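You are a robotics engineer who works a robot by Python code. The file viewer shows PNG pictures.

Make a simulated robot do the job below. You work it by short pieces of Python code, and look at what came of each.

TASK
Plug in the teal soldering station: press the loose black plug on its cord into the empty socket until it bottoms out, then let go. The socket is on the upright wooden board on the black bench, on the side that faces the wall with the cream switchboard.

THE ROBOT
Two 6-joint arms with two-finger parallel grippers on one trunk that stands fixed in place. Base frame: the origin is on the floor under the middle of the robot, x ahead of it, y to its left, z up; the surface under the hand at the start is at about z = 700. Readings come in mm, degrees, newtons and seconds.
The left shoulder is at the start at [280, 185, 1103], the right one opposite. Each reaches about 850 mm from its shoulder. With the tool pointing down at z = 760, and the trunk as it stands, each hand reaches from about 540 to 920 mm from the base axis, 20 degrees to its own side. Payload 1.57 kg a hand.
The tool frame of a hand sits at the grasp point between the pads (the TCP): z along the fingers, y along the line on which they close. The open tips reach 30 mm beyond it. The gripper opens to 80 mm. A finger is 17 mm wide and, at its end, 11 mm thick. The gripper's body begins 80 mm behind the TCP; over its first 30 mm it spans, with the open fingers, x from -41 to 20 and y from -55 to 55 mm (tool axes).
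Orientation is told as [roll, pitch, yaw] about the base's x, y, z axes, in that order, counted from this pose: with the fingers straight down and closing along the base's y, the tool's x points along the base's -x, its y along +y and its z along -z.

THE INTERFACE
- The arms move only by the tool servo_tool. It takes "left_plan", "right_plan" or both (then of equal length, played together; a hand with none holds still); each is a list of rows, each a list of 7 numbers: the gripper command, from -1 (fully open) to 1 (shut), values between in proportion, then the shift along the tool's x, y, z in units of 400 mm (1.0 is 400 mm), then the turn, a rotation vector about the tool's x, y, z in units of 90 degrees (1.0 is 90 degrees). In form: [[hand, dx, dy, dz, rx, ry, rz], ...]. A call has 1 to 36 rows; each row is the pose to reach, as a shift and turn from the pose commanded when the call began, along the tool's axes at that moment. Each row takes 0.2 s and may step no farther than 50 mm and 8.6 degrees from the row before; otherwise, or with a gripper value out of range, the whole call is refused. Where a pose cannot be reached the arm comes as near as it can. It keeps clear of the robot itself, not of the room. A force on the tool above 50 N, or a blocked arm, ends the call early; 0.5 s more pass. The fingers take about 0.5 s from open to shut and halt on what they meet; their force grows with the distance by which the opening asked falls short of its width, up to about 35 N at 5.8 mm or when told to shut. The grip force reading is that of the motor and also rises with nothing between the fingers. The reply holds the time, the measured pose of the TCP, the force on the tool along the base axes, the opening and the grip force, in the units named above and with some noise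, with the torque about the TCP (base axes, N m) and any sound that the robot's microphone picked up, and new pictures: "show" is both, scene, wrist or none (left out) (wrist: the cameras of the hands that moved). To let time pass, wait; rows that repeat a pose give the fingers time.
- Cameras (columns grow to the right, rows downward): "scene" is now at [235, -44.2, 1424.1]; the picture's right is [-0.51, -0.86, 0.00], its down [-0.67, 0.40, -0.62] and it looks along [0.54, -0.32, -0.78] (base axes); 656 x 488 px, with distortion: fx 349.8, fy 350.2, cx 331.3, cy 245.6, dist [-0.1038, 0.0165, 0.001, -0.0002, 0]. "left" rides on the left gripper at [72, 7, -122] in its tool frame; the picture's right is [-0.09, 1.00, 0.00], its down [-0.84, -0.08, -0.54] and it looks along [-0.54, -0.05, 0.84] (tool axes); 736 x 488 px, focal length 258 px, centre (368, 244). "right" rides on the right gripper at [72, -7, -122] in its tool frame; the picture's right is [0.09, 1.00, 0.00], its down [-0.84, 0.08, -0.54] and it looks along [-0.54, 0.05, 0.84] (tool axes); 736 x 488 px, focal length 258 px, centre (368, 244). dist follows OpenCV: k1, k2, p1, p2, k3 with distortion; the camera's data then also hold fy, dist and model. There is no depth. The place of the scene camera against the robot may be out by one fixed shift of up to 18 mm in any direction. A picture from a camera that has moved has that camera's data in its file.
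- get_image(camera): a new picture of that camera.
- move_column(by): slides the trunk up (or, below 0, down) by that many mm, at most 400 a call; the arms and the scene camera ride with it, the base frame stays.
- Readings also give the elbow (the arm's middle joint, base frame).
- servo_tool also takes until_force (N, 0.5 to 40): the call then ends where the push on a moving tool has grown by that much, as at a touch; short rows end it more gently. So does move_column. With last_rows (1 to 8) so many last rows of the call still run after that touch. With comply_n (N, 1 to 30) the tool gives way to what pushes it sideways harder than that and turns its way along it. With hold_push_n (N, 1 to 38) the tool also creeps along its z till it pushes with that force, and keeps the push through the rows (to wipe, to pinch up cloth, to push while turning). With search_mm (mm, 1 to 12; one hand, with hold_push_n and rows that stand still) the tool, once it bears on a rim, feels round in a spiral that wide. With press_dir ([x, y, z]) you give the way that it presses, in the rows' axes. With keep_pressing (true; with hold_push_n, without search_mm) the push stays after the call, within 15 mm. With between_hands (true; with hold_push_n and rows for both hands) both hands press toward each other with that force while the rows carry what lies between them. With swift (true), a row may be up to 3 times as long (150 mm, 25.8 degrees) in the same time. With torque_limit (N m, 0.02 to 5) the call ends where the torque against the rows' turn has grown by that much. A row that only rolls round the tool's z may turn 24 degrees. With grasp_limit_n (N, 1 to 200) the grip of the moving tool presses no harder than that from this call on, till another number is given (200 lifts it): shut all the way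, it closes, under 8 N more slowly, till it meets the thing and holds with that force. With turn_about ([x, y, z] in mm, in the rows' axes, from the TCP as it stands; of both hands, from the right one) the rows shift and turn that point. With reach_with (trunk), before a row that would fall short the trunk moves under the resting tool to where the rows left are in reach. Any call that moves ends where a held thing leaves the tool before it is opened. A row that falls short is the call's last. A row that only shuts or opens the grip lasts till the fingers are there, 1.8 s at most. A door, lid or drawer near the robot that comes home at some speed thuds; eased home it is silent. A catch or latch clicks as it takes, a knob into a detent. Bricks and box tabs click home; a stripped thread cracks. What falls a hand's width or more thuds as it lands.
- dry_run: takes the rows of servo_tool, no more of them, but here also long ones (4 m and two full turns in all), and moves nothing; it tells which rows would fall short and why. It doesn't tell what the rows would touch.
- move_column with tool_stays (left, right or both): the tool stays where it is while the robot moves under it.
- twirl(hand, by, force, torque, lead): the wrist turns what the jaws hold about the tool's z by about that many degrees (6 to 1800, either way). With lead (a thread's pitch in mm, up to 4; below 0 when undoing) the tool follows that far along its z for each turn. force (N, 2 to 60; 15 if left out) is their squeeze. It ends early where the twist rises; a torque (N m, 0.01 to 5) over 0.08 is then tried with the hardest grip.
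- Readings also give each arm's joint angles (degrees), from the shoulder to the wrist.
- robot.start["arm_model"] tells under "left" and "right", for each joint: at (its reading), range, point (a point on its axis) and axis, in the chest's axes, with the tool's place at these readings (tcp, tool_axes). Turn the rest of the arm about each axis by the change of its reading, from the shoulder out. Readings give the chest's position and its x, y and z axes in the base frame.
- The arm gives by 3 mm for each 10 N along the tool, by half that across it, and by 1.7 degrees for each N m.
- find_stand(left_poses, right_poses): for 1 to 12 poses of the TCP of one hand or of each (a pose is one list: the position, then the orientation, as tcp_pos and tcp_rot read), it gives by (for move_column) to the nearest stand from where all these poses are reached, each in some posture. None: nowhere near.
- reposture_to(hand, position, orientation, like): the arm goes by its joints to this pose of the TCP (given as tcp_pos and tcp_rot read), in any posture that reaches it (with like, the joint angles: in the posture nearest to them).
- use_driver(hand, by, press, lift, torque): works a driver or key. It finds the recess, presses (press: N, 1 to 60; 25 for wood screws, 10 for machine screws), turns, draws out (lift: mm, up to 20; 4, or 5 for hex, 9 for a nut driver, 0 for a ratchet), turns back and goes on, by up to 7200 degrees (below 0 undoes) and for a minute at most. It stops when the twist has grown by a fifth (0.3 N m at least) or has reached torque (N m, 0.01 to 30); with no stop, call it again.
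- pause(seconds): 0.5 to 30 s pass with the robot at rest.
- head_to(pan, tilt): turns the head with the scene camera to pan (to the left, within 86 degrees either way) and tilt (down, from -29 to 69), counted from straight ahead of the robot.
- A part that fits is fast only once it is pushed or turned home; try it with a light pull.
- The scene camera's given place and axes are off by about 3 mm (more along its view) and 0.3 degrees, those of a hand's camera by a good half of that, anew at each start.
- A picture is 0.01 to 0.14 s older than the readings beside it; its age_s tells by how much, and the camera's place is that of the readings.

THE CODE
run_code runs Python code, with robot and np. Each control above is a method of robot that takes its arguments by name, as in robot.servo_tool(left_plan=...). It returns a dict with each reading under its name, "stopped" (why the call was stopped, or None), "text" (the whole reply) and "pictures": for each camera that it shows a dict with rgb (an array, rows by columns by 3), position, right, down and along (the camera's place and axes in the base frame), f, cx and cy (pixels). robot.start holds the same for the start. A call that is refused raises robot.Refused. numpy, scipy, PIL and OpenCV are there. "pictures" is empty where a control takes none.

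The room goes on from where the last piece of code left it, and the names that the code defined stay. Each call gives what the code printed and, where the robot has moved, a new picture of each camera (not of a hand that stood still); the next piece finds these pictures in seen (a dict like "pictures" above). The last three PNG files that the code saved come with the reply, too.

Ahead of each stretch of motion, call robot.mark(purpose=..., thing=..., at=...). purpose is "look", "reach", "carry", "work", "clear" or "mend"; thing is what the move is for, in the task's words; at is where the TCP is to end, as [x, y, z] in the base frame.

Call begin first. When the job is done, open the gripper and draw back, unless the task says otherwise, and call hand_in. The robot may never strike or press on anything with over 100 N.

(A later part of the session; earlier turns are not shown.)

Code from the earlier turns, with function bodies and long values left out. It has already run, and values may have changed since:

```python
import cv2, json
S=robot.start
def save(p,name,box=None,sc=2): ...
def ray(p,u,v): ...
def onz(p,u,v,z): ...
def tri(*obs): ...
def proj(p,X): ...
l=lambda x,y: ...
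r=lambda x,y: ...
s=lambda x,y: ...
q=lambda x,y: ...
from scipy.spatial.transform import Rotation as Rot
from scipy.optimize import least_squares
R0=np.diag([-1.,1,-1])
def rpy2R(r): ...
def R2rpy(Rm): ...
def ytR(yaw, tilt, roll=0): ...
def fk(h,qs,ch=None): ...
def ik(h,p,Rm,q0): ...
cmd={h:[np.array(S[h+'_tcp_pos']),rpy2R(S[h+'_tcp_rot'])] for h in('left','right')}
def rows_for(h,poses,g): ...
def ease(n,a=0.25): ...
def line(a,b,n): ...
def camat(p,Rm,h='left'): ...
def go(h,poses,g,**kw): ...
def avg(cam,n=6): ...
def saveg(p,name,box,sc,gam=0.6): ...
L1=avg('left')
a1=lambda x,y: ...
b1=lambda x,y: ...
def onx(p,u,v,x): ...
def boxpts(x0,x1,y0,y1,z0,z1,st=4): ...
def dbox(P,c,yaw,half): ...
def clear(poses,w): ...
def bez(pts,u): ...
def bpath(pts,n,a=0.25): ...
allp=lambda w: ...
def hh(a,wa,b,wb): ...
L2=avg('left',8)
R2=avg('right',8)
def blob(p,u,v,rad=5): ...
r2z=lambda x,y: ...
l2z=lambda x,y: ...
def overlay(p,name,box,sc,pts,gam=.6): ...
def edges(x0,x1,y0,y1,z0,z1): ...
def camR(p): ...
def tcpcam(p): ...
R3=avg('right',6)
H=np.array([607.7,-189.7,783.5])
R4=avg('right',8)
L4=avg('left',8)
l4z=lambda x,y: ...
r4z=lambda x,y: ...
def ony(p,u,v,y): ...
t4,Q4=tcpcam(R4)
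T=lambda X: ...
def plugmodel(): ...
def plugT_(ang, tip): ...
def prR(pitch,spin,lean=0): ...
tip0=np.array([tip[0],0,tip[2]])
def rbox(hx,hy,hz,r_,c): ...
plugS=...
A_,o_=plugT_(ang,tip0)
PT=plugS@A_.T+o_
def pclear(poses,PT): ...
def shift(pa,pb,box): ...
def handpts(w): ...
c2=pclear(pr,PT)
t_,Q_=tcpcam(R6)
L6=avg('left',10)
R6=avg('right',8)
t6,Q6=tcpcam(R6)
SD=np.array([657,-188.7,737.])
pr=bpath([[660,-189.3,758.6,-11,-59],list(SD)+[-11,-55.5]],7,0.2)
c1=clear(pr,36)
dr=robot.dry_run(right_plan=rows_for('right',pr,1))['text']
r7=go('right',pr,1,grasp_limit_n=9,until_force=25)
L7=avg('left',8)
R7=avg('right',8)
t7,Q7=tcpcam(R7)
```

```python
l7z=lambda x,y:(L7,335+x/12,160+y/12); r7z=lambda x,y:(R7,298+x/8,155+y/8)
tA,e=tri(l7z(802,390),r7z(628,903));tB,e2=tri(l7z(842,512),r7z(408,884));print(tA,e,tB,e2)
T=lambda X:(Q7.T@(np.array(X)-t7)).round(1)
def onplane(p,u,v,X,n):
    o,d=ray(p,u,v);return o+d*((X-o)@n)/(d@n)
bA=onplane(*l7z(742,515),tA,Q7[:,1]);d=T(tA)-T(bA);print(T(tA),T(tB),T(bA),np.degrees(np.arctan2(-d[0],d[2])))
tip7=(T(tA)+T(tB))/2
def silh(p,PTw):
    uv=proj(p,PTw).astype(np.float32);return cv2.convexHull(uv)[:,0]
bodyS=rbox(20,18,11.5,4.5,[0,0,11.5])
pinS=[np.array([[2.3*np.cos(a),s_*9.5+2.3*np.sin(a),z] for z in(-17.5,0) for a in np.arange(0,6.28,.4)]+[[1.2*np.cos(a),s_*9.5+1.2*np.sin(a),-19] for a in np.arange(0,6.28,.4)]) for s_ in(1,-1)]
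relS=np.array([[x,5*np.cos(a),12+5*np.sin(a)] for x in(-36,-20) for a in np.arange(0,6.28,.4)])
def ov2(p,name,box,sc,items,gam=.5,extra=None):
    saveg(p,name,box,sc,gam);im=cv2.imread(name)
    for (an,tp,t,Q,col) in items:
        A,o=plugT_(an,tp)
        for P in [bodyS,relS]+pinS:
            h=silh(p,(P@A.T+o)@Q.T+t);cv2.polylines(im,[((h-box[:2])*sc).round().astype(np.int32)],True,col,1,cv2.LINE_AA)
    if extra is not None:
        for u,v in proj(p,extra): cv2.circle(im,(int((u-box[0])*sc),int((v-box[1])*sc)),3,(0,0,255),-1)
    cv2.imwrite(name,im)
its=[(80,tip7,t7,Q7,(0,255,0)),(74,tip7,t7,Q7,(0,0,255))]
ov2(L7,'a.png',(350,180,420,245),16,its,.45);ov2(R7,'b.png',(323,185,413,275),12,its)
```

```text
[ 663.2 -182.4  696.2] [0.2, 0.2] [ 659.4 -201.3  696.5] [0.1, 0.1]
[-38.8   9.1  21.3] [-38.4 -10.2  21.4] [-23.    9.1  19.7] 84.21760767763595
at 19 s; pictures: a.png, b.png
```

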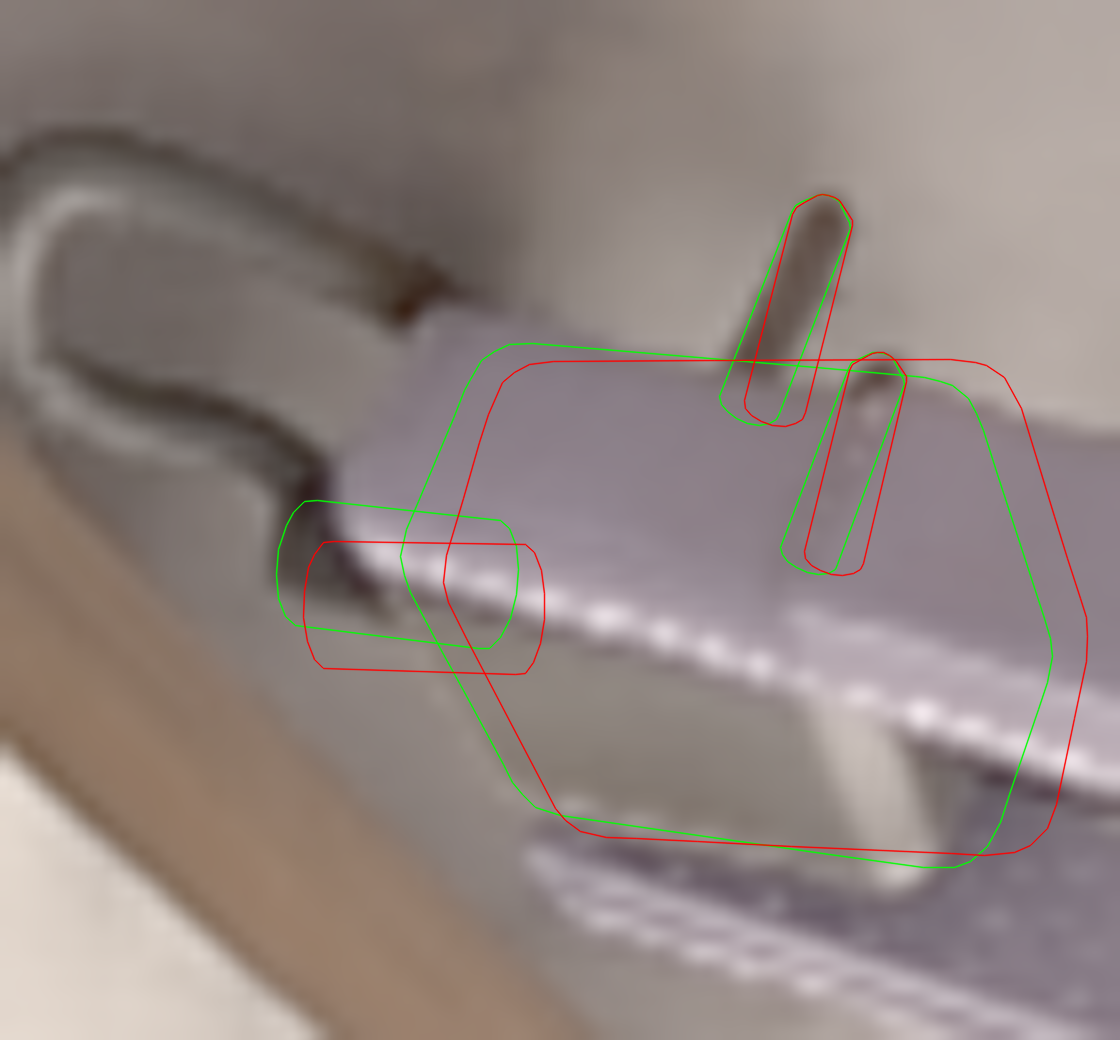

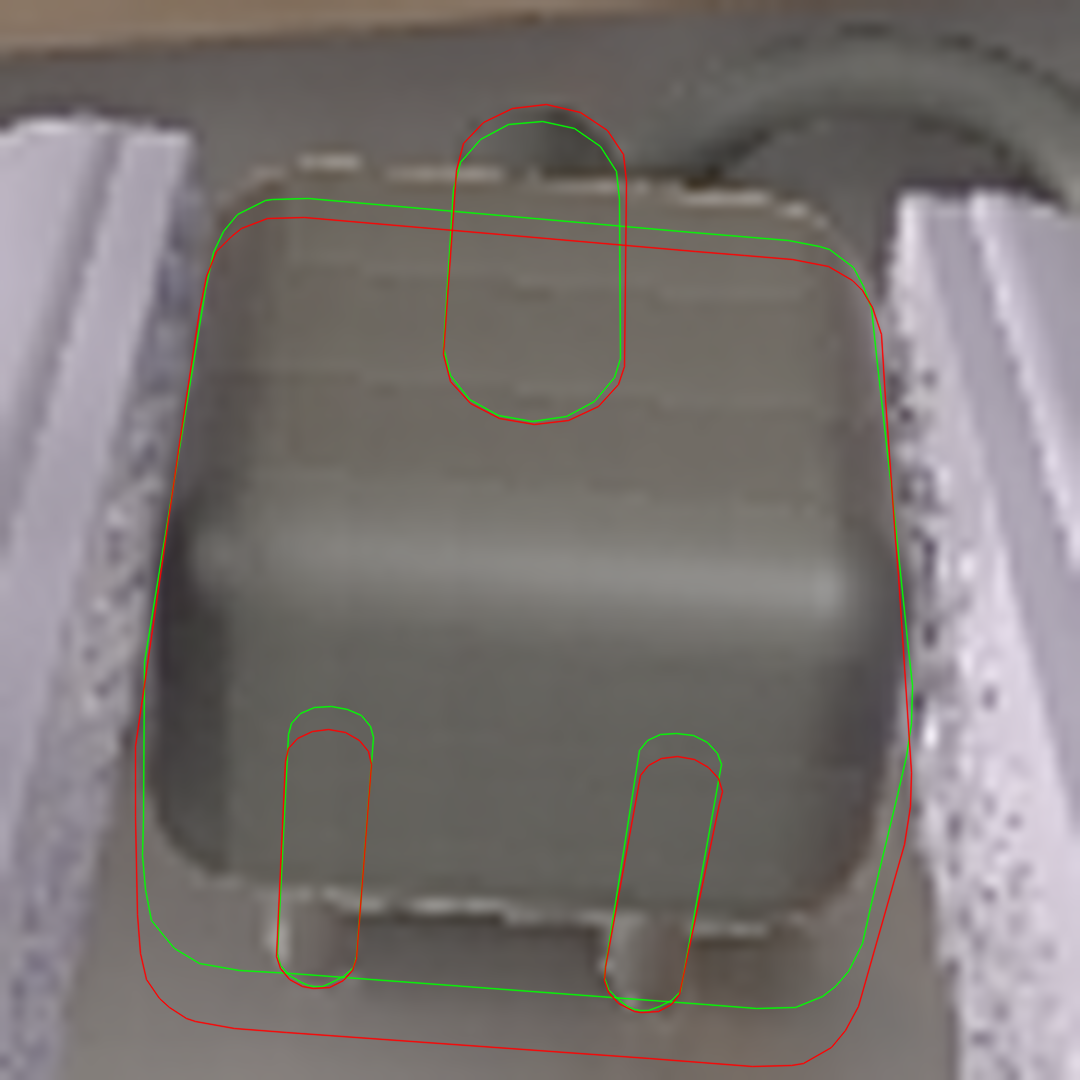

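```python
def parts(dm):
    Lh,Wh,Th,rr,pl,po=dm
    sph=np.array([[np.cos(a)*np.cos(b),np.sin(a)*np.cos(b),np.sin(b)] for a in np.arange(0,6.28,.26) for b in np.linspace(-1.57,1.57,13)])
    body=np.vstack([np.array([sx*(Lh-rr)-po,sy*(Wh-rr),z])+rr*sph for sx in(1,-1) for sy in(1,-1) for z in(rr,Th-rr)])
    pins=[np.vstack([np.array([0,s_*9.5,z])+2.3*sph for z in(-pl+2.3,3)]) for s_ in(1,-1)]
    return [body]+pins
def poseT(an,face):
    A,_=plugT_(an,[0,0,0]);return A,np.array(face)
def sd(p,Pw,pts):
    uv=proj(p,Pw);from scipy.spatial import ConvexHull
    eq=ConvexHull(uv).equations;return (np.array(pts)@eq[:,:2].T+eq[:,2]).max(1)
uvs=lambda f_,L_:[f_(*c)[1:] for c in L_]
r3z=lambda x,y:(R3,298+x/9,155+y/9)
l7b=lambda x,y:(L7,350+x/16,180+y/16); r7b=lambda x,y:(R7,323+x/12,185+y/12); r4b=lambda x,y:(R4,318+x/11,185+y/11)
OBS={0:[(R3,0,uvs(r3z,[(470,236),(800,262),(911,380),(882,760),(780,854),(450,834),(381,340),(400,272),(890,298),(850,830),(372,802)])),
        (R2,0,uvs(r2z,[(425,380),(846,400),(821,700),(500,284),(770,298),(700,778),(480,765)])),
        (L2,0,uvs(l2z,[(800,368),(960,375),(1035,440),(1045,510),(1010,570),(950,620),(790,615),(728,570)])),
        (L1,0,uvs(a1,[(620,457),(830,408),(955,670),(900,733),(680,775),(612,720),(563,500)])),
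        (L2,1,uvs(l2z,[(872,271),(863,310),(889,310),(868,355),(893,355)])),(L1,1,uvs(a1,[(706,358),(694,400),(730,395)]))],
     4:[(R4,0,uvs(r4b,[(340,255),(580,280),(740,302),(300,768),(520,785),(720,805),(225,735),(800,775),(200,660),(845,600)])),
        (R4,1,uvs(r4b,[(610,1008),(583,900),(660,900),(592,830),(668,830)])),(R4,2,uvs(r4b,[(315,977),(278,880),(356,880),(285,800),(362,800)])),
        (L4,0,uvs(l4z,[(580,500),(730,620),(512,456),(450,500),(400,555),(373,605),(850,760)])),
        (L4,1,uvs(l4z,[(793,402),(700,478),(738,505),(660,530),(700,556)])),(L4,2,uvs(l4z,[(863,490),(785,558),(820,582)]))],
     7:[(R7,0,uvs(r7b,[(330,154),(560,172),(740,191),(235,195),(835,228),(400,908),(720,933),(175,850),(850,895),(148,740),(903,700)])),
        (R7,1,uvs(r7b,[(645,1012),(607,960),(688,960)])),(R7,2,uvs(r7b,[(312,985),(272,935),(353,935)])),
        (L7,0,uvs(l7b,[(620,830),(760,860),(880,888),(930,872),(470,715),(510,785)])),
        (L7,1,uvs(l7b,[(830,192),(760,285),(822,310),(735,345),(800,355)]))]}
def world(x,k,P):
    if k==0: return P@Rot.from_euler('zyx',[x[9],x[10],0],degrees=True).as_matrix().T+x[6:9]
    i,t,Q={4:(11,t4,Q4),7:(15,t7,Q7)}[k];A,o=poseT(x[i],x[i+1:i+4]);return (P@A.T+o)@Q.T+t
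def res(x):
    ps_=parts(x[:6]);return np.concatenate([sd(p,world(x,k,ps_[j]),pts) for k in OBS for p,j,pts in OBS[k]])
x0=np.array([20,18,23,4.5,19,0,635.6,-259.2,718,-38,0,100,-26,-1,23.5,85,-20,0,19.7])
so=least_squares(res,x0,diff_step=None,loss='soft_l1',f_scale=.5);xs=so.x;print(xs.round(2),np.sqrt((so.fun**2).mean()))
DM=xs[:6]
chest0=np.array(S['chest position'])
an=xs[15];A,o=poseT(an,[xs[16],0,xs[18]]);tp=o+A@[0,0,-DM[4]];print(an,tp)
for dz in(0,40,60,80,100,120):
    chest=chest0+[0,0,dz]
    for lean in(1.2,1.6):
        Q=prR(90-an,-180,lean);print(dz,lean,[ik('right',H+[dx,0,0]-Q@tp,Q,[1,45,0,120,8,10,170])[0][[4,5,6]].tolist() for dx in(8,0,-19)])
chest=chest0.copy()
```

```text
[ 2.0290e+01  1.8130e+01  2.4160e+01  6.4100e+00  1.9860e+01  8.4000e-01
  6.3585e+02 -2.5962e+02  7.1732e+02 -3.7800e+01  3.1500e+00  1.0468e+02
 -2.5610e+01 -1.8500e+00  2.4540e+01  8.3870e+01 -1.8510e+01 -5.7000e-01
  1.8540e+01] 0.5991319796540928
83.87080568912626 [-38.25675167   0.          20.65847401]
0 1.2 [[2.5, 24.7, 176.2], [2.6, 23.4, 176.0], [3.0, 20.3, 175.6]]
0 1.6 [[3.4, 24.7, 175.1], [3.6, 23.4, 174.9], [4.0, 20.3, 174.3]]
40 1.2 [[3.0, 20.6, 175.7], [3.2, 19.2, 175.5], [3.8, 15.9, 174.8]]
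40 1.6 [[4.0, 20.7, 174.4], [4.3, 19.3, 174.1], [5.1, 16.0, 173.2]]
60 1.2 [[3.2, 18.9, 175.4], [3.5, 17.5, 175.1], [4.2, 14.1, 174.3]]
60 1.6 [[4.4, 19.0, 174.1], [4.7, 17.5, 173.7], [5.7, 14.2, 172.5]]
80 1.2 [[3.5, 17.4, 175.1], [3.8, 16.0, 174.8], [4.8, 12.5, 173.7]]
80 1.6 [[4.7, 17.5, 173.7], [5.1, 16.0, 173.2], [6.5, 12.6, 171.8]]
100 1.2 [[3.8, 16.1, 174.9], [4.1, 14.6, 174.5], [5.4, 11.1, 173.1]]
100 1.6 [[5.1, 16.2, 173.3], [5.6, 14.7, 172.8], [7.2, 11.2, 171.0]]
120 1.2 [[4.0, 15.0, 174.6], [4.4, 13.5, 174.1], [6.0, 10.0, 172.5]]
120 1.6 [[5.4, 15.1, 172.9], [6.0, 13.6, 172.3], [8.1, 10.0, 170.1]]
at 19 s; pictures: none, as the robot has not moved
```

```python
PT=plugS@A.T+o; cenT=o+A@[0,0,12]; aT=-A[:,2]
e0=Rot.from_matrix(cmd['right'][1]@R0).as_euler('XYZ',degrees=True);print(e0)
c0=cmd['right'][0]+cmd['right'][1]@cenT;print(c0,cenT)
def cpose(v): Q=prR(v[4],v[5],v[3]);return (v[:3]-Q@cenT,Q)
def cpath(pts,n,a=.25): return [cpose(bez(pts,u)) for u in ease(n,a)]
v0=np.r_[c0,e0]; v1=np.array([660,-208,778,2.5,16,-85.]); v2=np.array([655,-192,783.3,2,6.1,-174.])
pa=cpath([v0,[655,-198,770,8,36,-52],v1],13,.2); pb=cpath([v1,[662,-205,783,2,9,-130],v2],14,.2)
for pth in(pa,pb):
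    print(clear(pth,36));print(pclear(pth,PT));print([float(hh(cmd['left'],80,b,36)) for b in pth])
qq=np.array(r7['right_joint angles']);prev=cmd['right'][1]
for p,Q in pa+pb:
    qq,e=ik('right',p,Q,qq);print(qq,e,round(np.degrees(Rot.from_matrix(prev.T@Q).magnitude()),1),'pins',(Q@aT).round(2),'low',(PT@Q.T+p)[:,2].min().round(),'cord',np.linalg.norm(p+Q@(o+A@[-36,0,12])-[686,-305,705]).round());prev=Q
print(robot.dry_run(right_plan=rows_for('right',pa+pb,1))['text'])
for sp in(-178,-178.5,-179,-179.5,-180,-180.5,-181):
    Q=prR(40,sp);p=np.array([660,-200,850.]);print(ik('right',p,Q,[1,60,0,80,0,70,175])[0][6],robot.dry_run(right_plan=rows_for('right',[(p,prR(40,-20)),(p-[0,30,0],prR(40,-100)),(p,prR(40,-160)),(p,Q)],1))['text'][:170])
```

```text
[ 15.51618693  53.99684916 -18.94128737]
[ 646.69639654 -186.69718237  721.80573207] [-6.57673775  0.         17.25652982]
{('fing', 'board'): (23.1, 5), ('fing', 'plate'): (13.6, 5), ('fing', 'stn'): (27.3, 1), ('body', 'stn'): (8.3, 1)}
[16.1, 17.5, 17.9, 18.4, 18.9, 19.9, 21.8, 23.3, 25.0, 26.9, 29.0, 30.3, 30.8]
[44.0, 43.0, 43.0, 45.0, 49.0, 48.0, 41.0, 36.0, 32.0, 30.0, 30.0, 30.0, 30.0]
{('fing', 'board'): (30.3, 0), ('fing', 'plate'): (20.8, 0), ('body', 'board'): (38.9, 5)}
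[31.0, 31.3, 31.1, 30.9, 30.6, 27.5, 24.7, 22.3, 20.3, 18.8, 17.7, 17.2, 17.0, 17.0]
[30.0, 30.0, 30.0, 27.0, 26.0, 33.0, 37.0, 43.0, 52.0, 62.0, 69.0, 67.0, 66.0, 66.0]
[  4.   93.8   0.   40.6   5.8 100.2   6.5] 0.0 1.6 pins [ 0.47 -0.12 -0.87] low 696.0 cord 142.0
[ 4.1 90.   0.  46.6  5.7 95.9 10.6] 0.0 4.8 pins [ 0.49 -0.2  -0.85] low 701.0 cord 141.0
[ 4.2 84.9  0.  54.5  5.6 89.7 17.1] 0.0 7.7 pins [ 0.5  -0.32 -0.81] low 710.0 cord 138.0
[ 4.2 80.2  0.  61.5  5.4 83.7 24.2] 0.0 8.2 pins [ 0.5  -0.44 -0.75] low 718.0 cord 136.0
[ 4.2 76.   0.  67.7  5.2 78.1 31.4] 0.0 8.1 pins [ 0.48 -0.56 -0.67] low 723.0 cord 133.0
[ 4.2 72.2  0.  73.3  4.9 72.6 38.5] 0.0 8.1 pins [ 0.46 -0.66 -0.59] low 728.0 cord 131.0
[ 4.1 68.6  0.  78.5  4.6 67.2 45.6] 0.0 8.0 pins [ 0.41 -0.75 -0.51] low 732.0 cord 129.0
[ 4.  65.4  0.  83.3  4.3 61.8 52.7] 0.0 8.0 pins [ 0.36 -0.83 -0.43] low 735.0 cord 126.0
[ 3.9 62.4  0.  87.9  3.8 56.4 59.8] 0.0 7.9 pins [ 0.29 -0.89 -0.35] low 738.0 cord 123.0
[ 3.7 59.7  0.  92.2  3.3 50.9 67. ] 0.0 7.9 pins [ 0.21 -0.94 -0.27] low 740.0 cord 120.0
[ 3.6 57.4  0.  96.2  2.8 45.6 73.7] 0.0 7.3 pins [ 0.13 -0.97 -0.21] low 741.0 cord 118.0
[ 3.5 56.1  0.  98.5  2.4 42.3 78. ] 0.0 4.5 pins [ 0.07 -0.98 -0.18] low 742.0 cord 116.0
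[ 3.4 55.6  0.  99.3  2.2 41.2 79.4] 0.0 1.5 pins [ 0.05 -0.98 -0.17] low 742.0 cord 115.0
[ 3.4 55.5  0.  99.5  2.2 40.9 80.8] 0.0 1.5 pins [ 0.03 -0.99 -0.16] low 742.0 cord 115.0
[  3.4  55.2   0.  100.1   2.3  40.   85.1] 0.0 4.4 pins [-0.04 -0.99 -0.14] low 743.0 cord 115.0
[  3.3  54.6   0.  101.1   2.4  38.5  92.2] 0.0 7.2 pins [-0.16 -0.98 -0.11] low 743.0 cord 116.0
[  3.2  54.1   0.  102.1   2.5  37.  100.2] 0.0 8.1 pins [-0.29 -0.95 -0.08] low 744.0 cord 116.0
[  3.1  53.5   0.  103.1   2.7  35.4 108.2] 0.0 8.1 pins [-0.42 -0.91 -0.06] low 744.0 cord 117.0
[  3.   53.    0.  104.1   2.8  34.  116.2] 0.0 8.0 pins [-0.54 -0.84 -0.04] low 745.0 cord 117.0
[  2.9  52.5   0.  105.    3.   32.6 124.1] 0.0 8.0 pins [-0.65 -0.76 -0.02] low 745.0 cord 118.0
[  2.8  52.1   0.  105.9   3.1  31.3 132. ] 0.0 8.0 pins [-0.74 -0.67 -0.01] low 746.0 cord 119.0
[  2.6  51.7   0.  106.8   3.3  30.  139.9] 0.0 8.0 pins [-0.83 -0.56 -0.01] low 746.0 cord 121.0
[  2.5  51.3   0.  107.7   3.5  28.8 147.8] 0.0 7.9 pins [-0.9  -0.44 -0.  ] low 747.0 cord 122.0
[  2.4  51.    0.  108.6   3.7  27.6 155.6] 0.0 7.9 pins [-0.95 -0.32 -0.  ] low 747.0 cord 123.0
[  2.2  50.7   0.  109.3   3.9  26.7 162.5] 0.0 7.0 pins [-0.98 -0.2  -0.  ] low 747.0 cord 125.0
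[  2.1  50.5   0.  109.8   4.   26.1 166.7] 0.0 4.2 pins [-0.99 -0.13 -0.  ] low 747.0 cord 126.0
[  2.1  50.4   0.  109.9   4.1  25.9 168.1] 0.0 1.4 pins [-0.99 -0.1  -0.  ] low 747.0 cord 126.0
every row is in reach
176.9 right hand would fall short: row 4 (row 4: joint 6 at its end (1 is at the shoulder); short by 2.0 mm and 4.0 degrees; no clear posture reaches the last pose from here; i
177.4 right hand would fall short: row 4 (row 4: joint 6 at its end (1 is at the shoulder); short by 1.0 mm and 5.0 degrees; no clear posture reaches the last pose from here; i
177.9 right hand would fall short: row 4 (row 4: joint 6 at its end (1 is at the shoulder); short by 1.0 mm and 5.0 degrees; no clear posture reaches the last pose from here; i
178.4 right hand would fall short: row 4 (row 4: joint 6 at its end (1 is at the shoulder); short by 1.0 mm and 6.0 degrees; no clear posture reaches the last pose from here; i
178.9 right hand would fall short: row 4 (row 4: joint 6 at its end (1 is at the shoulder); short by 1.0 mm and 6.0 degrees; no clear posture reaches the last pose from here; i
179.4 right hand would fall short: row 4 (row 4: joint 6 at its end (1 is at the shoulder); short by 1.0 mm and 7.0 degrees; no clear posture reaches the last pose from here; i
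179.9 right hand would fall short: row 4 (row 4: joint 6 at its end (1 is at the shoulder); short by 1.0 mm and 7.0 degrees; no clear posture reaches the last pose from here; i
at 19 s; pictures: scene
```

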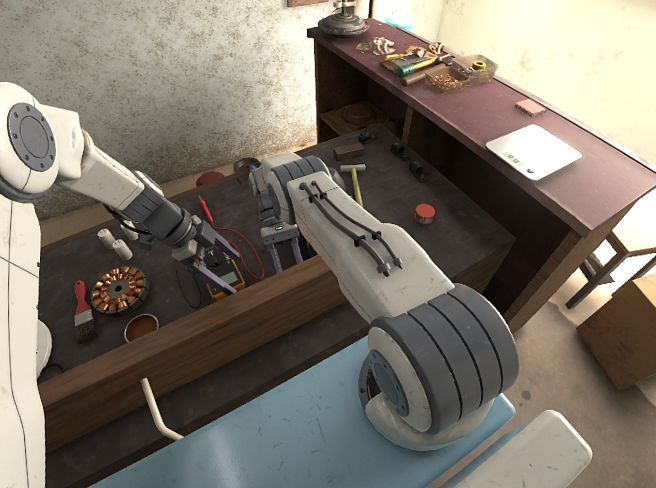

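```python
robot.mark(purpose='carry',thing='loose black plug',at=pb[-1][0].round().tolist())
r8=go('right',[tuple(cmd['right'])]+pa,1,grasp_limit_n=200)
L8=avg('left',4);R8=avg('right',4);t8,Q8=tcpcam(R8);print(t8,cmd['right'][0])
saveg(L8,'a.png',(320,180,460,320),8,.55);saveg(R8,'b.png',(298,155,438,295),8,0.5)
```

```text
time_s: 22.1
left_tcp_pos: [681.6, -62.7, 834.3]
left_tcp_rot: [-0.2, -25.1, -115.2]
left_contact_force: [-0.3, 1.0, 0.4]
left_wrist_torque: [0.02, 0.0, -0.02]
left_width: 80.1
left_grasp_force: 0.1
left_joint angles: [-20.0, 54.1, 0.0, 93.9, 39.2, 41.7, -127.1]
left_elbow: [550.4, 85.6, 1268.2]
right_tcp_pos: [663.4, -202.1, 790.8]
right_tcp_rot: [-15.7, 4.1, -85.0]
right_contact_force: [-1.1, 1.6, -0.8]
right_wrist_torque: [0.09, 0.03, 0.0]
right_width: 35.4
right_grasp_force: 32.6
right_joint angles: [3.6, 56.2, 0.0, 99.4, 2.5, 40.6, 78.8]
right_elbow: [573.4, -202.0, 1257.9]
right joints allow a turn about the tool's z of: [90.0, -250.0]
trunk travel left (down, up): [-698.0, 292.0]
chest position: [280.2, 0.2, 1103.7]
chest axes: [[1.0, 0.0, -0.0001], [0.0, 1.0, 0.0], [0.0001, 0.0, 1.0]]
head pan, tilt: [-30.5, 51.4]
[ 663.50294172 -202.73181297  790.64024422] [ 664.2055486  -202.18497635  795.0158797 ]
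at 22 s; pictures: scene, right, a.png, b.png
```

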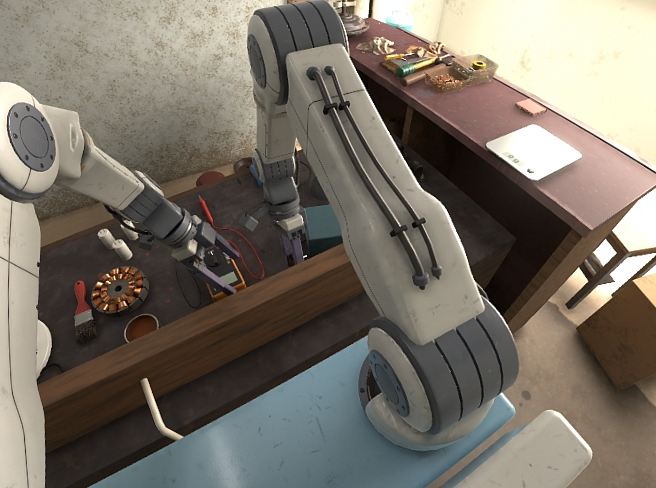

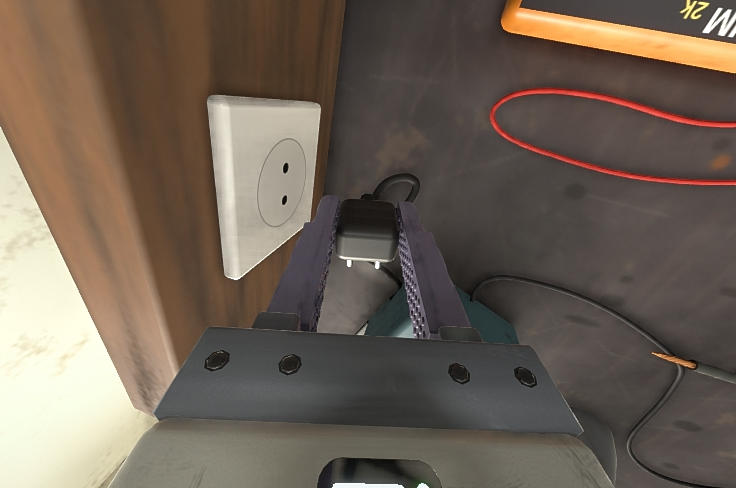

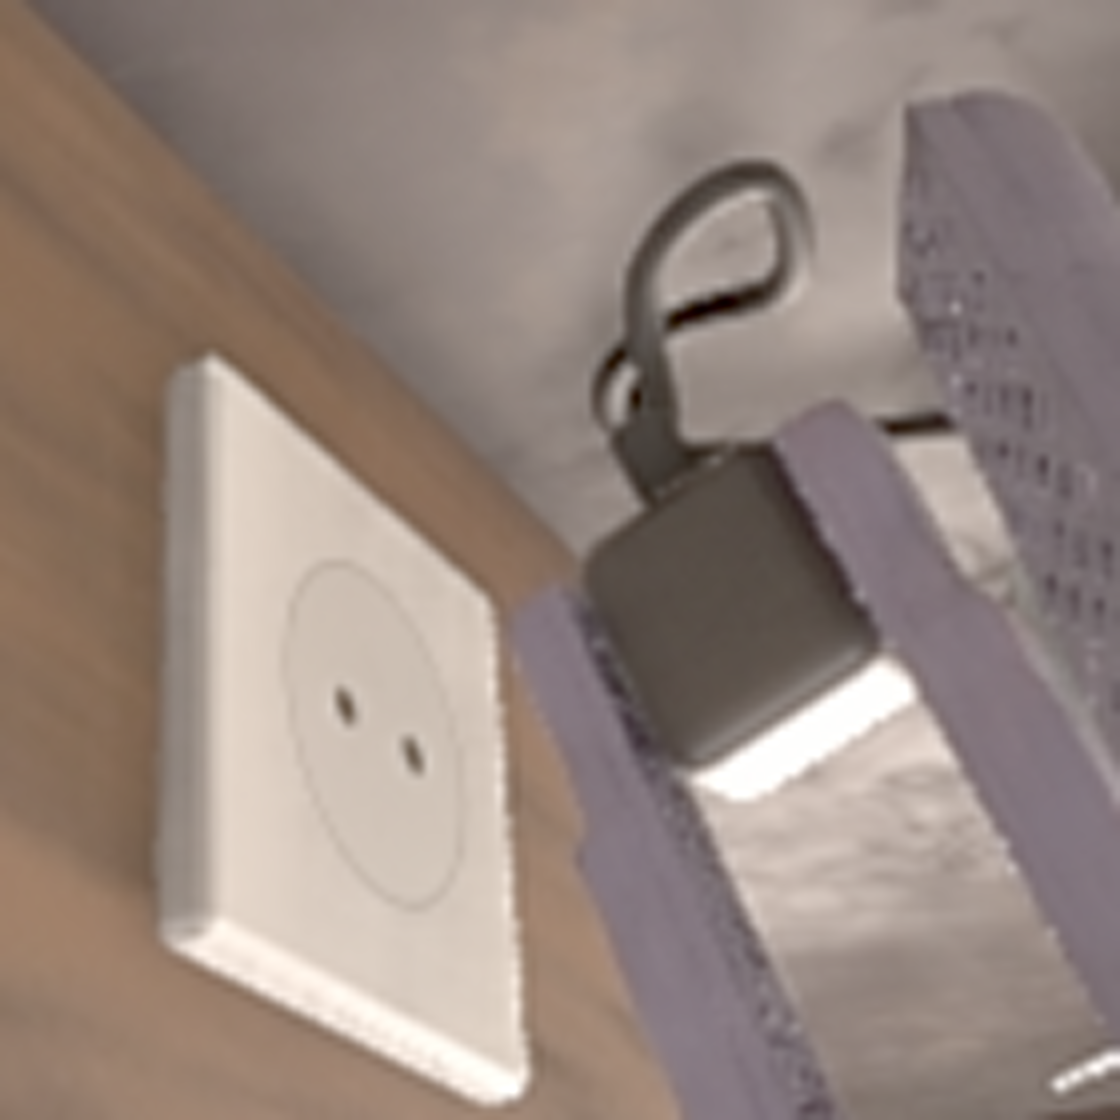

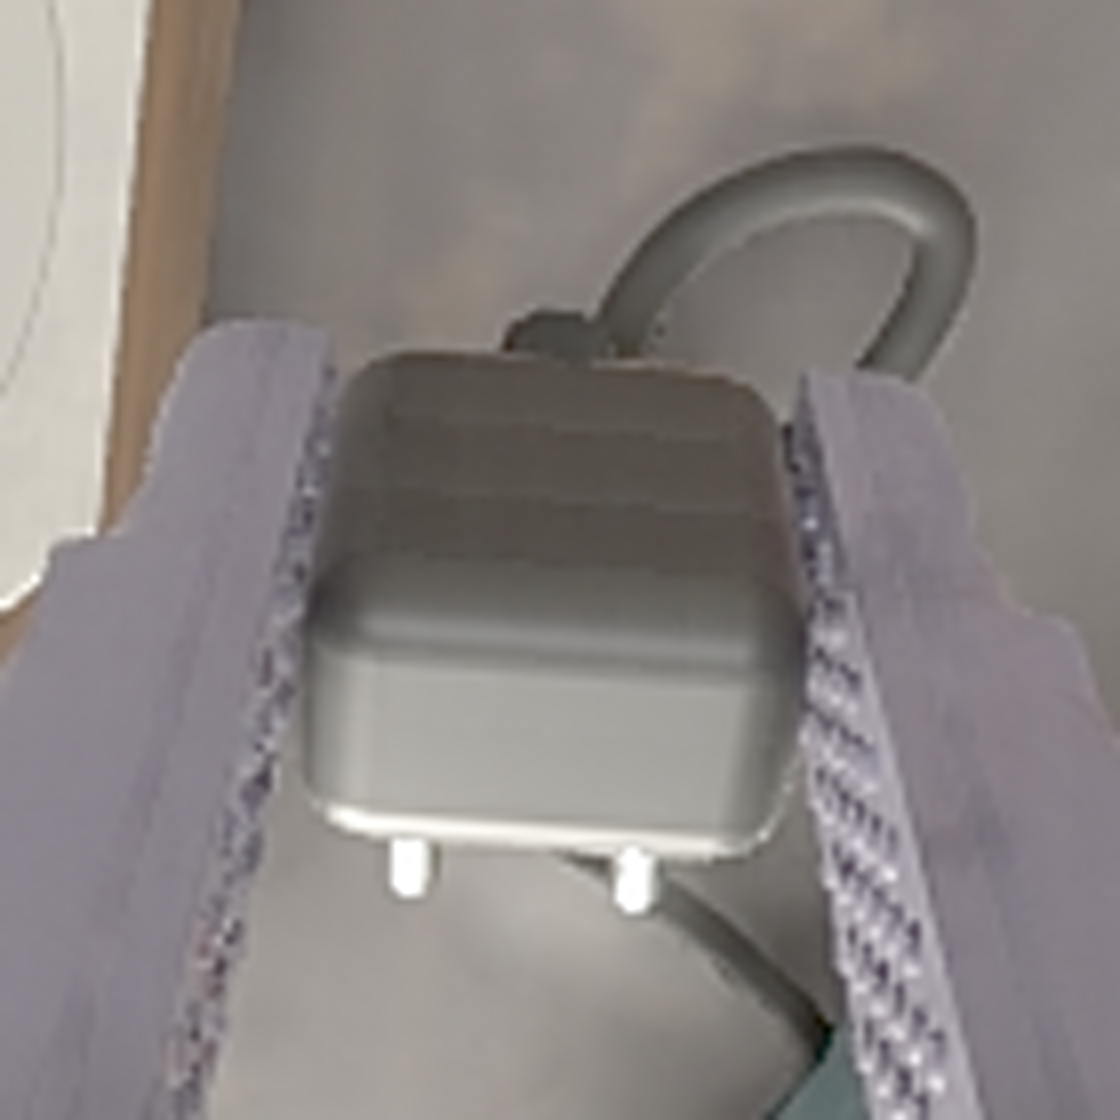

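```python
eul=lambda Q:Rot.from_matrix(Q@R0).as_euler('XYZ',degrees=True).round(2)
print(eul(Q8),eul(rpy2R(r8['right_tcp_rot'])))
cmd['right'][0]=t8.copy()
H=np.array([607.5,-190.1,783.3])
v1=np.r_[t8+cmd['right'][1]@cenT,2.5,16,-85]
ef=[2.3,6.1,-178.5];Qf=prR(ef[1],ef[2],ef[0]);v2=np.r_[H+[8,0,0]+Qf@(cenT-tp),ef]
pb=cpath([v1,[660,-200,782,2.3,9,-132],v2],15,.2)
c1=clear(pb,36);c2=pclear(pb,PT);c3=[float(hh(cmd['left'],80,b,36)) for b in pb];print(c1,c2,c3,Qf@aT,ik('right',*pb[-1],[2,50,0,110,4,25,170]))
assert min(v[0] for v in c1.values())>5 and min(c2)>5 and min(c3)>15
robot.mark(purpose='carry',thing='loose black plug',at=pb[-1][0].round().tolist())
r9=go('right',pb,1)
L9=avg('left',10);R9=avg('right',10);t9,Q9=tcpcam(R9);print(t9,cmd['right'][0],eul(Q9))
saveg(L9,'a.png',(345,225,435,305),14,.7);saveg(R9,'b.png',(323,190,413,290),12,0.8)
```

```text
[  2.68  16.08 -84.86] [  2.68  16.   -84.81]
{('fing', 'board'): (29.6, 0), ('fing', 'plate'): (20.1, 0), ('body', 'board'): (34.8, 14)} [30.3, 30.5, 30.0, 29.5, 29.1, 25.9, 22.6, 19.6, 17.0, 14.8, 12.9, 11.5, 10.6, 10.2, 10.1] [31.0, 31.0, 29.0, 27.0, 25.0, 29.0, 35.0, 39.0, 46.0, 56.0, 67.0, 68.0, 66.0, 66.0, 66.0] [-0.99966108 -0.02598444 -0.00158983] (array([  2. ,  49.8,   0. , 111.8,   5. ,  24.7, 171.8]), 0.0)
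time_s: 25.5
left_tcp_pos: [681.7, -62.8, 834.2]
left_tcp_rot: [-0.2, -25.1, -115.2]
left_contact_force: [-0.6, -0.5, 0.3]
left_wrist_torque: [-0.02, 0.03, 0.0]
left_width: 80.1
left_grasp_force: 0.0
left_joint angles: [-20.0, 54.1, 0.0, 93.9, 39.2, 41.7, -127.1]
left_elbow: [550.4, 85.6, 1268.2]
right_tcp_pos: [655.3, -190.6, 799.1]
right_tcp_rot: [-2.5, -6.1, -178.3]
right_contact_force: [-0.5, -0.3, -1.0]
right_wrist_torque: [0.05, -0.06, 0.0]
right_width: 35.4
right_grasp_force: 33.1
right_joint angles: [2.0, 49.8, 0.0, 111.8, 5.1, 24.9, 171.7]
right_elbow: [553.1, -194.4, 1286.7]
right joints allow a turn about the tool's z of: [0.0, -340.0]
trunk travel left (down, up): [-698.0, 292.0]
chest position: [280.3, 0.2, 1103.7]
chest axes: [[1.0, 0.0, -0.0001], [0.0, 1.0, 0.0], [0.0001, 0.0, 1.0]]
head pan, tilt: [-30.5, 51.4]
[ 653.9105952  -190.90277797  800.80495949] [ 655.72235796 -189.76063656  799.80449484] [   2.42    6.38 -178.67]
at 26 s; pictures: scene, right, a.png, b.png
```

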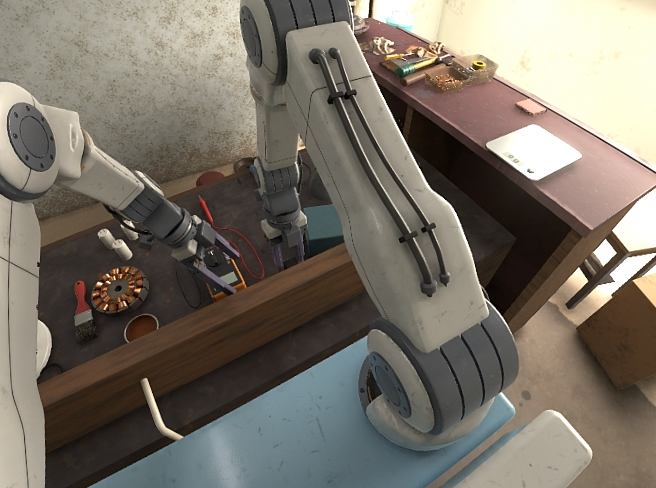

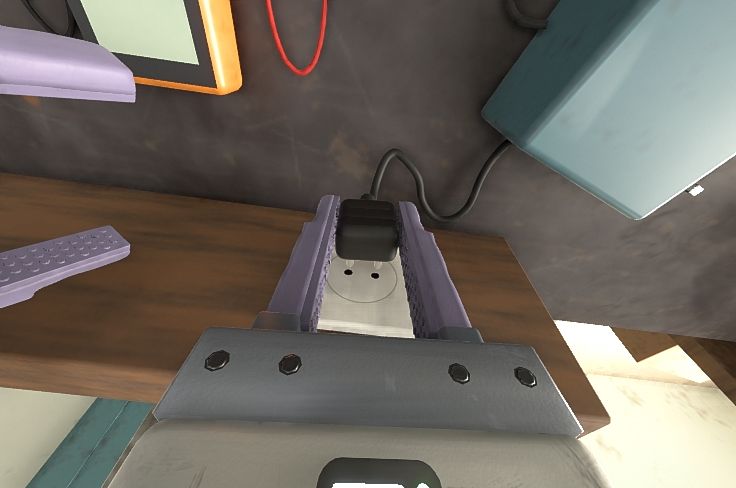

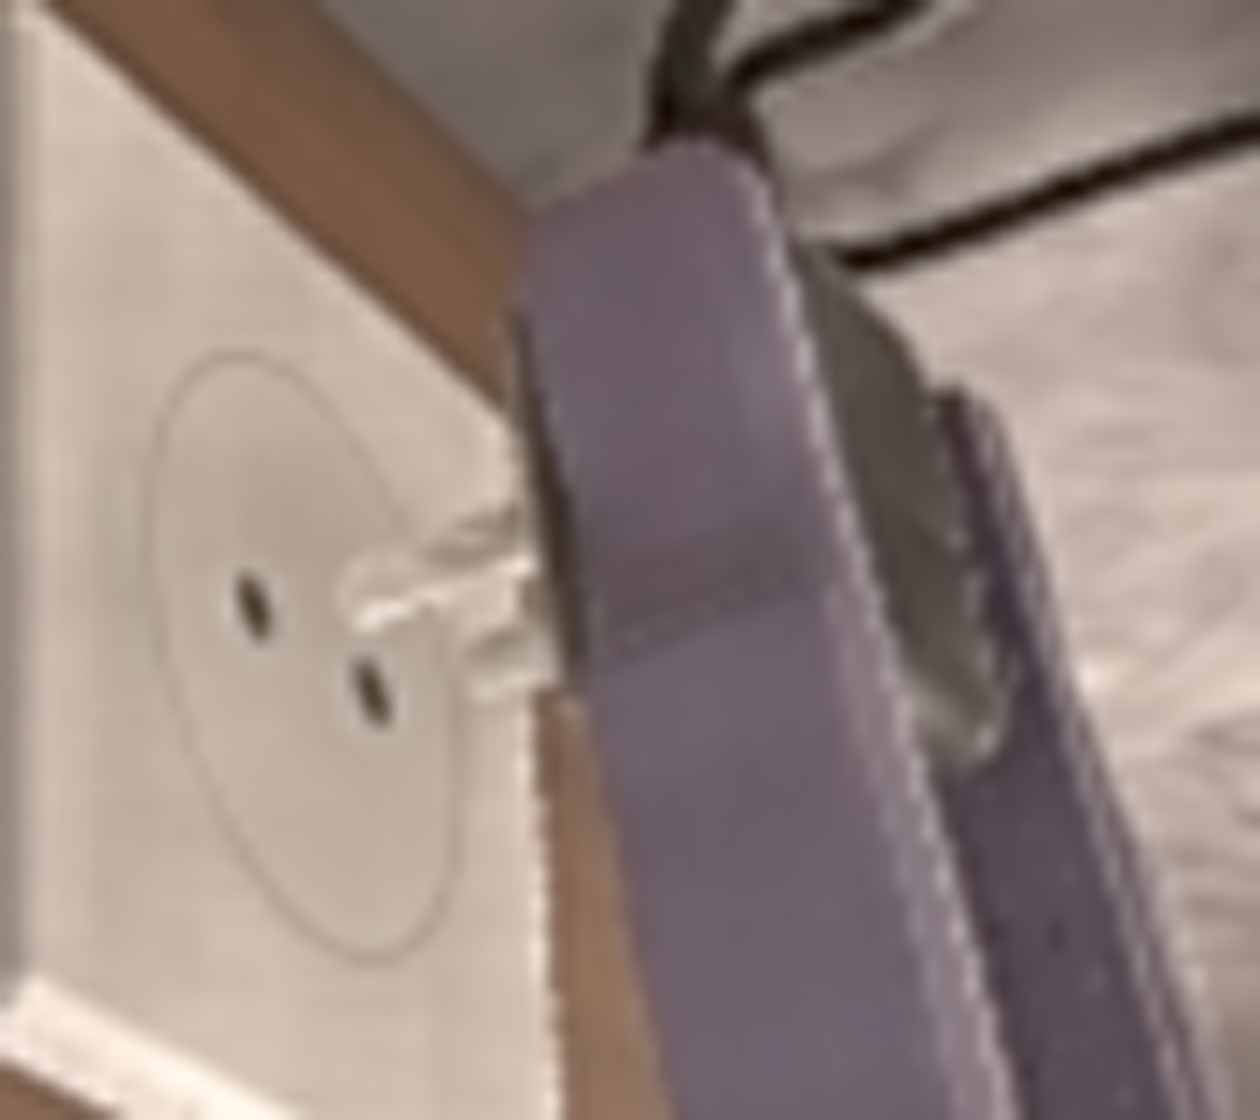

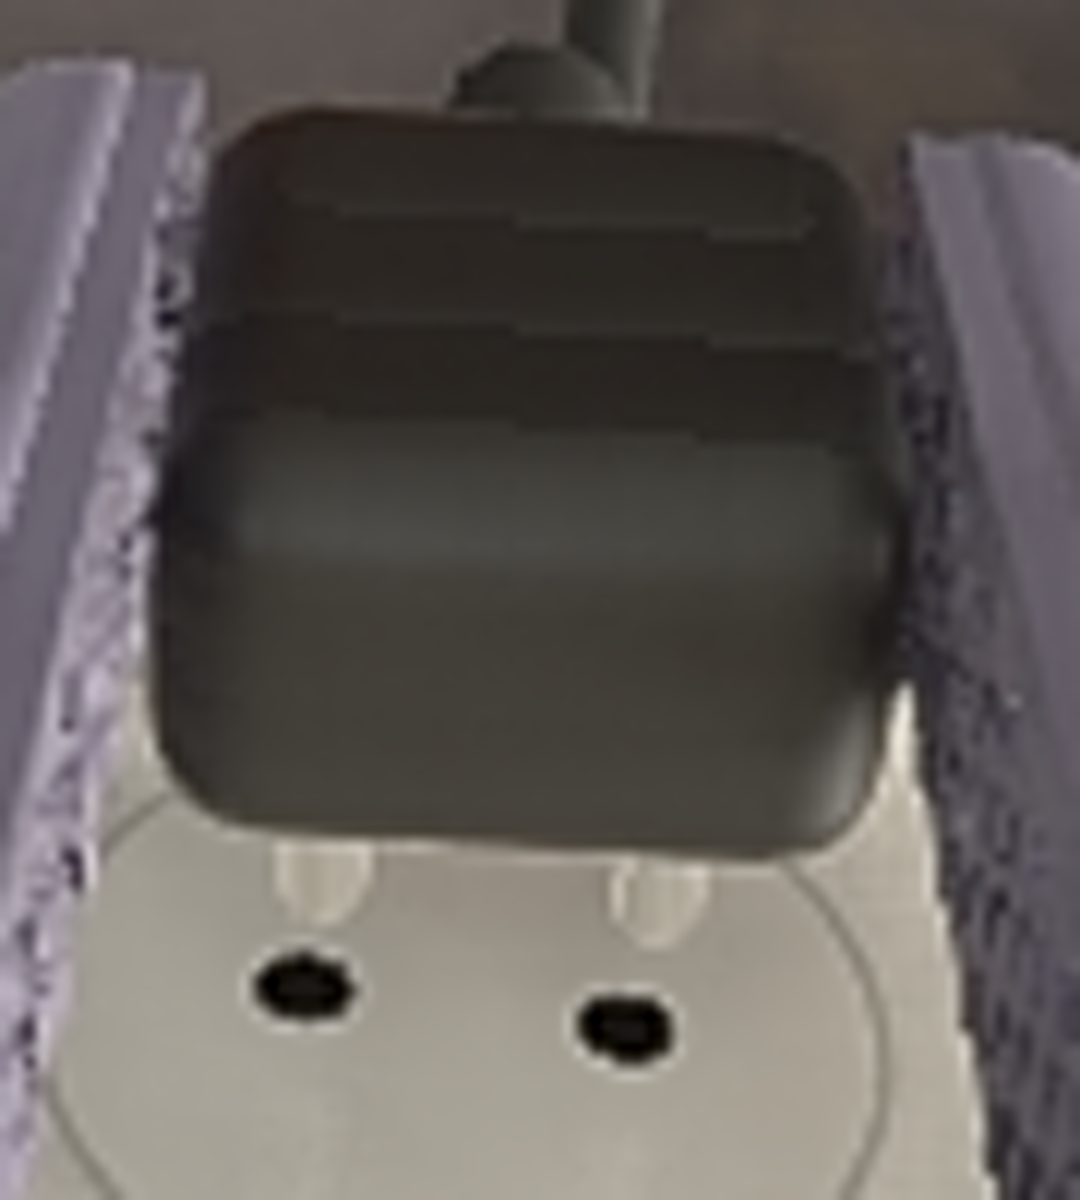

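```python
l9z=lambda x,y:(L9,345+x/14,225+y/14); r9z=lambda x,y:(R9,323+x/12,190+y/12)
hA9=tri(blob(*l9z(254,606),3),blob(*r9z(304,988),6));hB9=tri(blob(*l9z(371,692),3),blob(*r9z(626,1029),6));print(hA9,hB9)
sA=tri(l9z(370,598),r9z(323,889));sB=tri(l9z(487,672),r9z(657,908));print(sA,sB,sA[0]-hA9[0],sB[0]-hB9[0])
D=(L9['rgbf']-L8['rgbf']).mean(2)[252:284,355:392];D=cv2.resize(np.clip(128+2.5*D,0,255),None,fx=30,fy=30,interpolation=cv2.INTER_CUBIC)
im=cv2.cvtColor(D.clip(0,255).astype(np.uint8),cv2.COLOR_GRAY2BGR)
ax=np.array([h[0]+[dx,0,0] for h in(hA9,hB9) for dx in range(0,30,2)])
for u,v in proj(L9,ax): cv2.circle(im,(int((u-355)*30),int((v-252)*30)),4,(0,0,255),-1)
cv2.imwrite('a.png',im)
overlay(R9,'b.png',(335,250,390,285),22,ax,1.3)
OBS[9]=[(R9,0,uvs(r9z,[(330,104),(560,120),(760,137),(235,133),(840,170),(300,836),(500,848),(740,863),(178,795),(860,822),(147,640),(897,660)])),
        (R9,1,uvs(r9z,[(655,949),(612,890),(703,890)])),(R9,2,uvs(r9z,[(322,930),(279,870),(368,870)])),
        (L9,0,uvs(l9z,[(505,350),(528,520),(550,620),(975,768),(1005,720),(880,305)])),
        (L9,2,uvs(l9z,[(340,608),(460,523),(480,592),(400,552),(415,617)]))]
def world(x,k,P):
    if k==0: return P@Rot.from_euler('zyx',[x[9],x[10],0],degrees=True).as_matrix().T+x[6:9]
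    i,t,Q={4:(11,t4,Q4),7:(15,t7,Q7),9:(19,t9,Q9)}[k];A,o=poseT(x[i],x[i+1:i+4]);return (P@A.T+o)@Q.T+t
so=least_squares(res,np.r_[xs,xs[15:19]],loss='soft_l1',f_scale=.5);np.set_printoptions(suppress=True);print(so.x.round(2),np.sqrt((so.fun**2).mean()))
```

```text
(array([ 606.8, -180.8,  783.5]), [0.7, 0.7]) (array([ 606.6, -200.2,  783.3]), [0.8, 0.8])
(array([ 616.9, -181.4,  785.3]), [0.8, 0.8]) (array([ 617.2, -200.6,  784.1]), [0.7, 0.7]) [10.1 -0.6  1.8] [10.6 -0.4  0.8]
[  20.25   18.09   24.06    6.11   19.93    0.37  635.68 -259.37  717.41
  -38.05    2.36  105.11  -25.5    -1.85   24.66   84.76  -18.4    -0.56
   18.79   85.71  -18.06   -0.45   18.56] 0.5895153105934097
at 26 s; pictures: a.png, b.png
```

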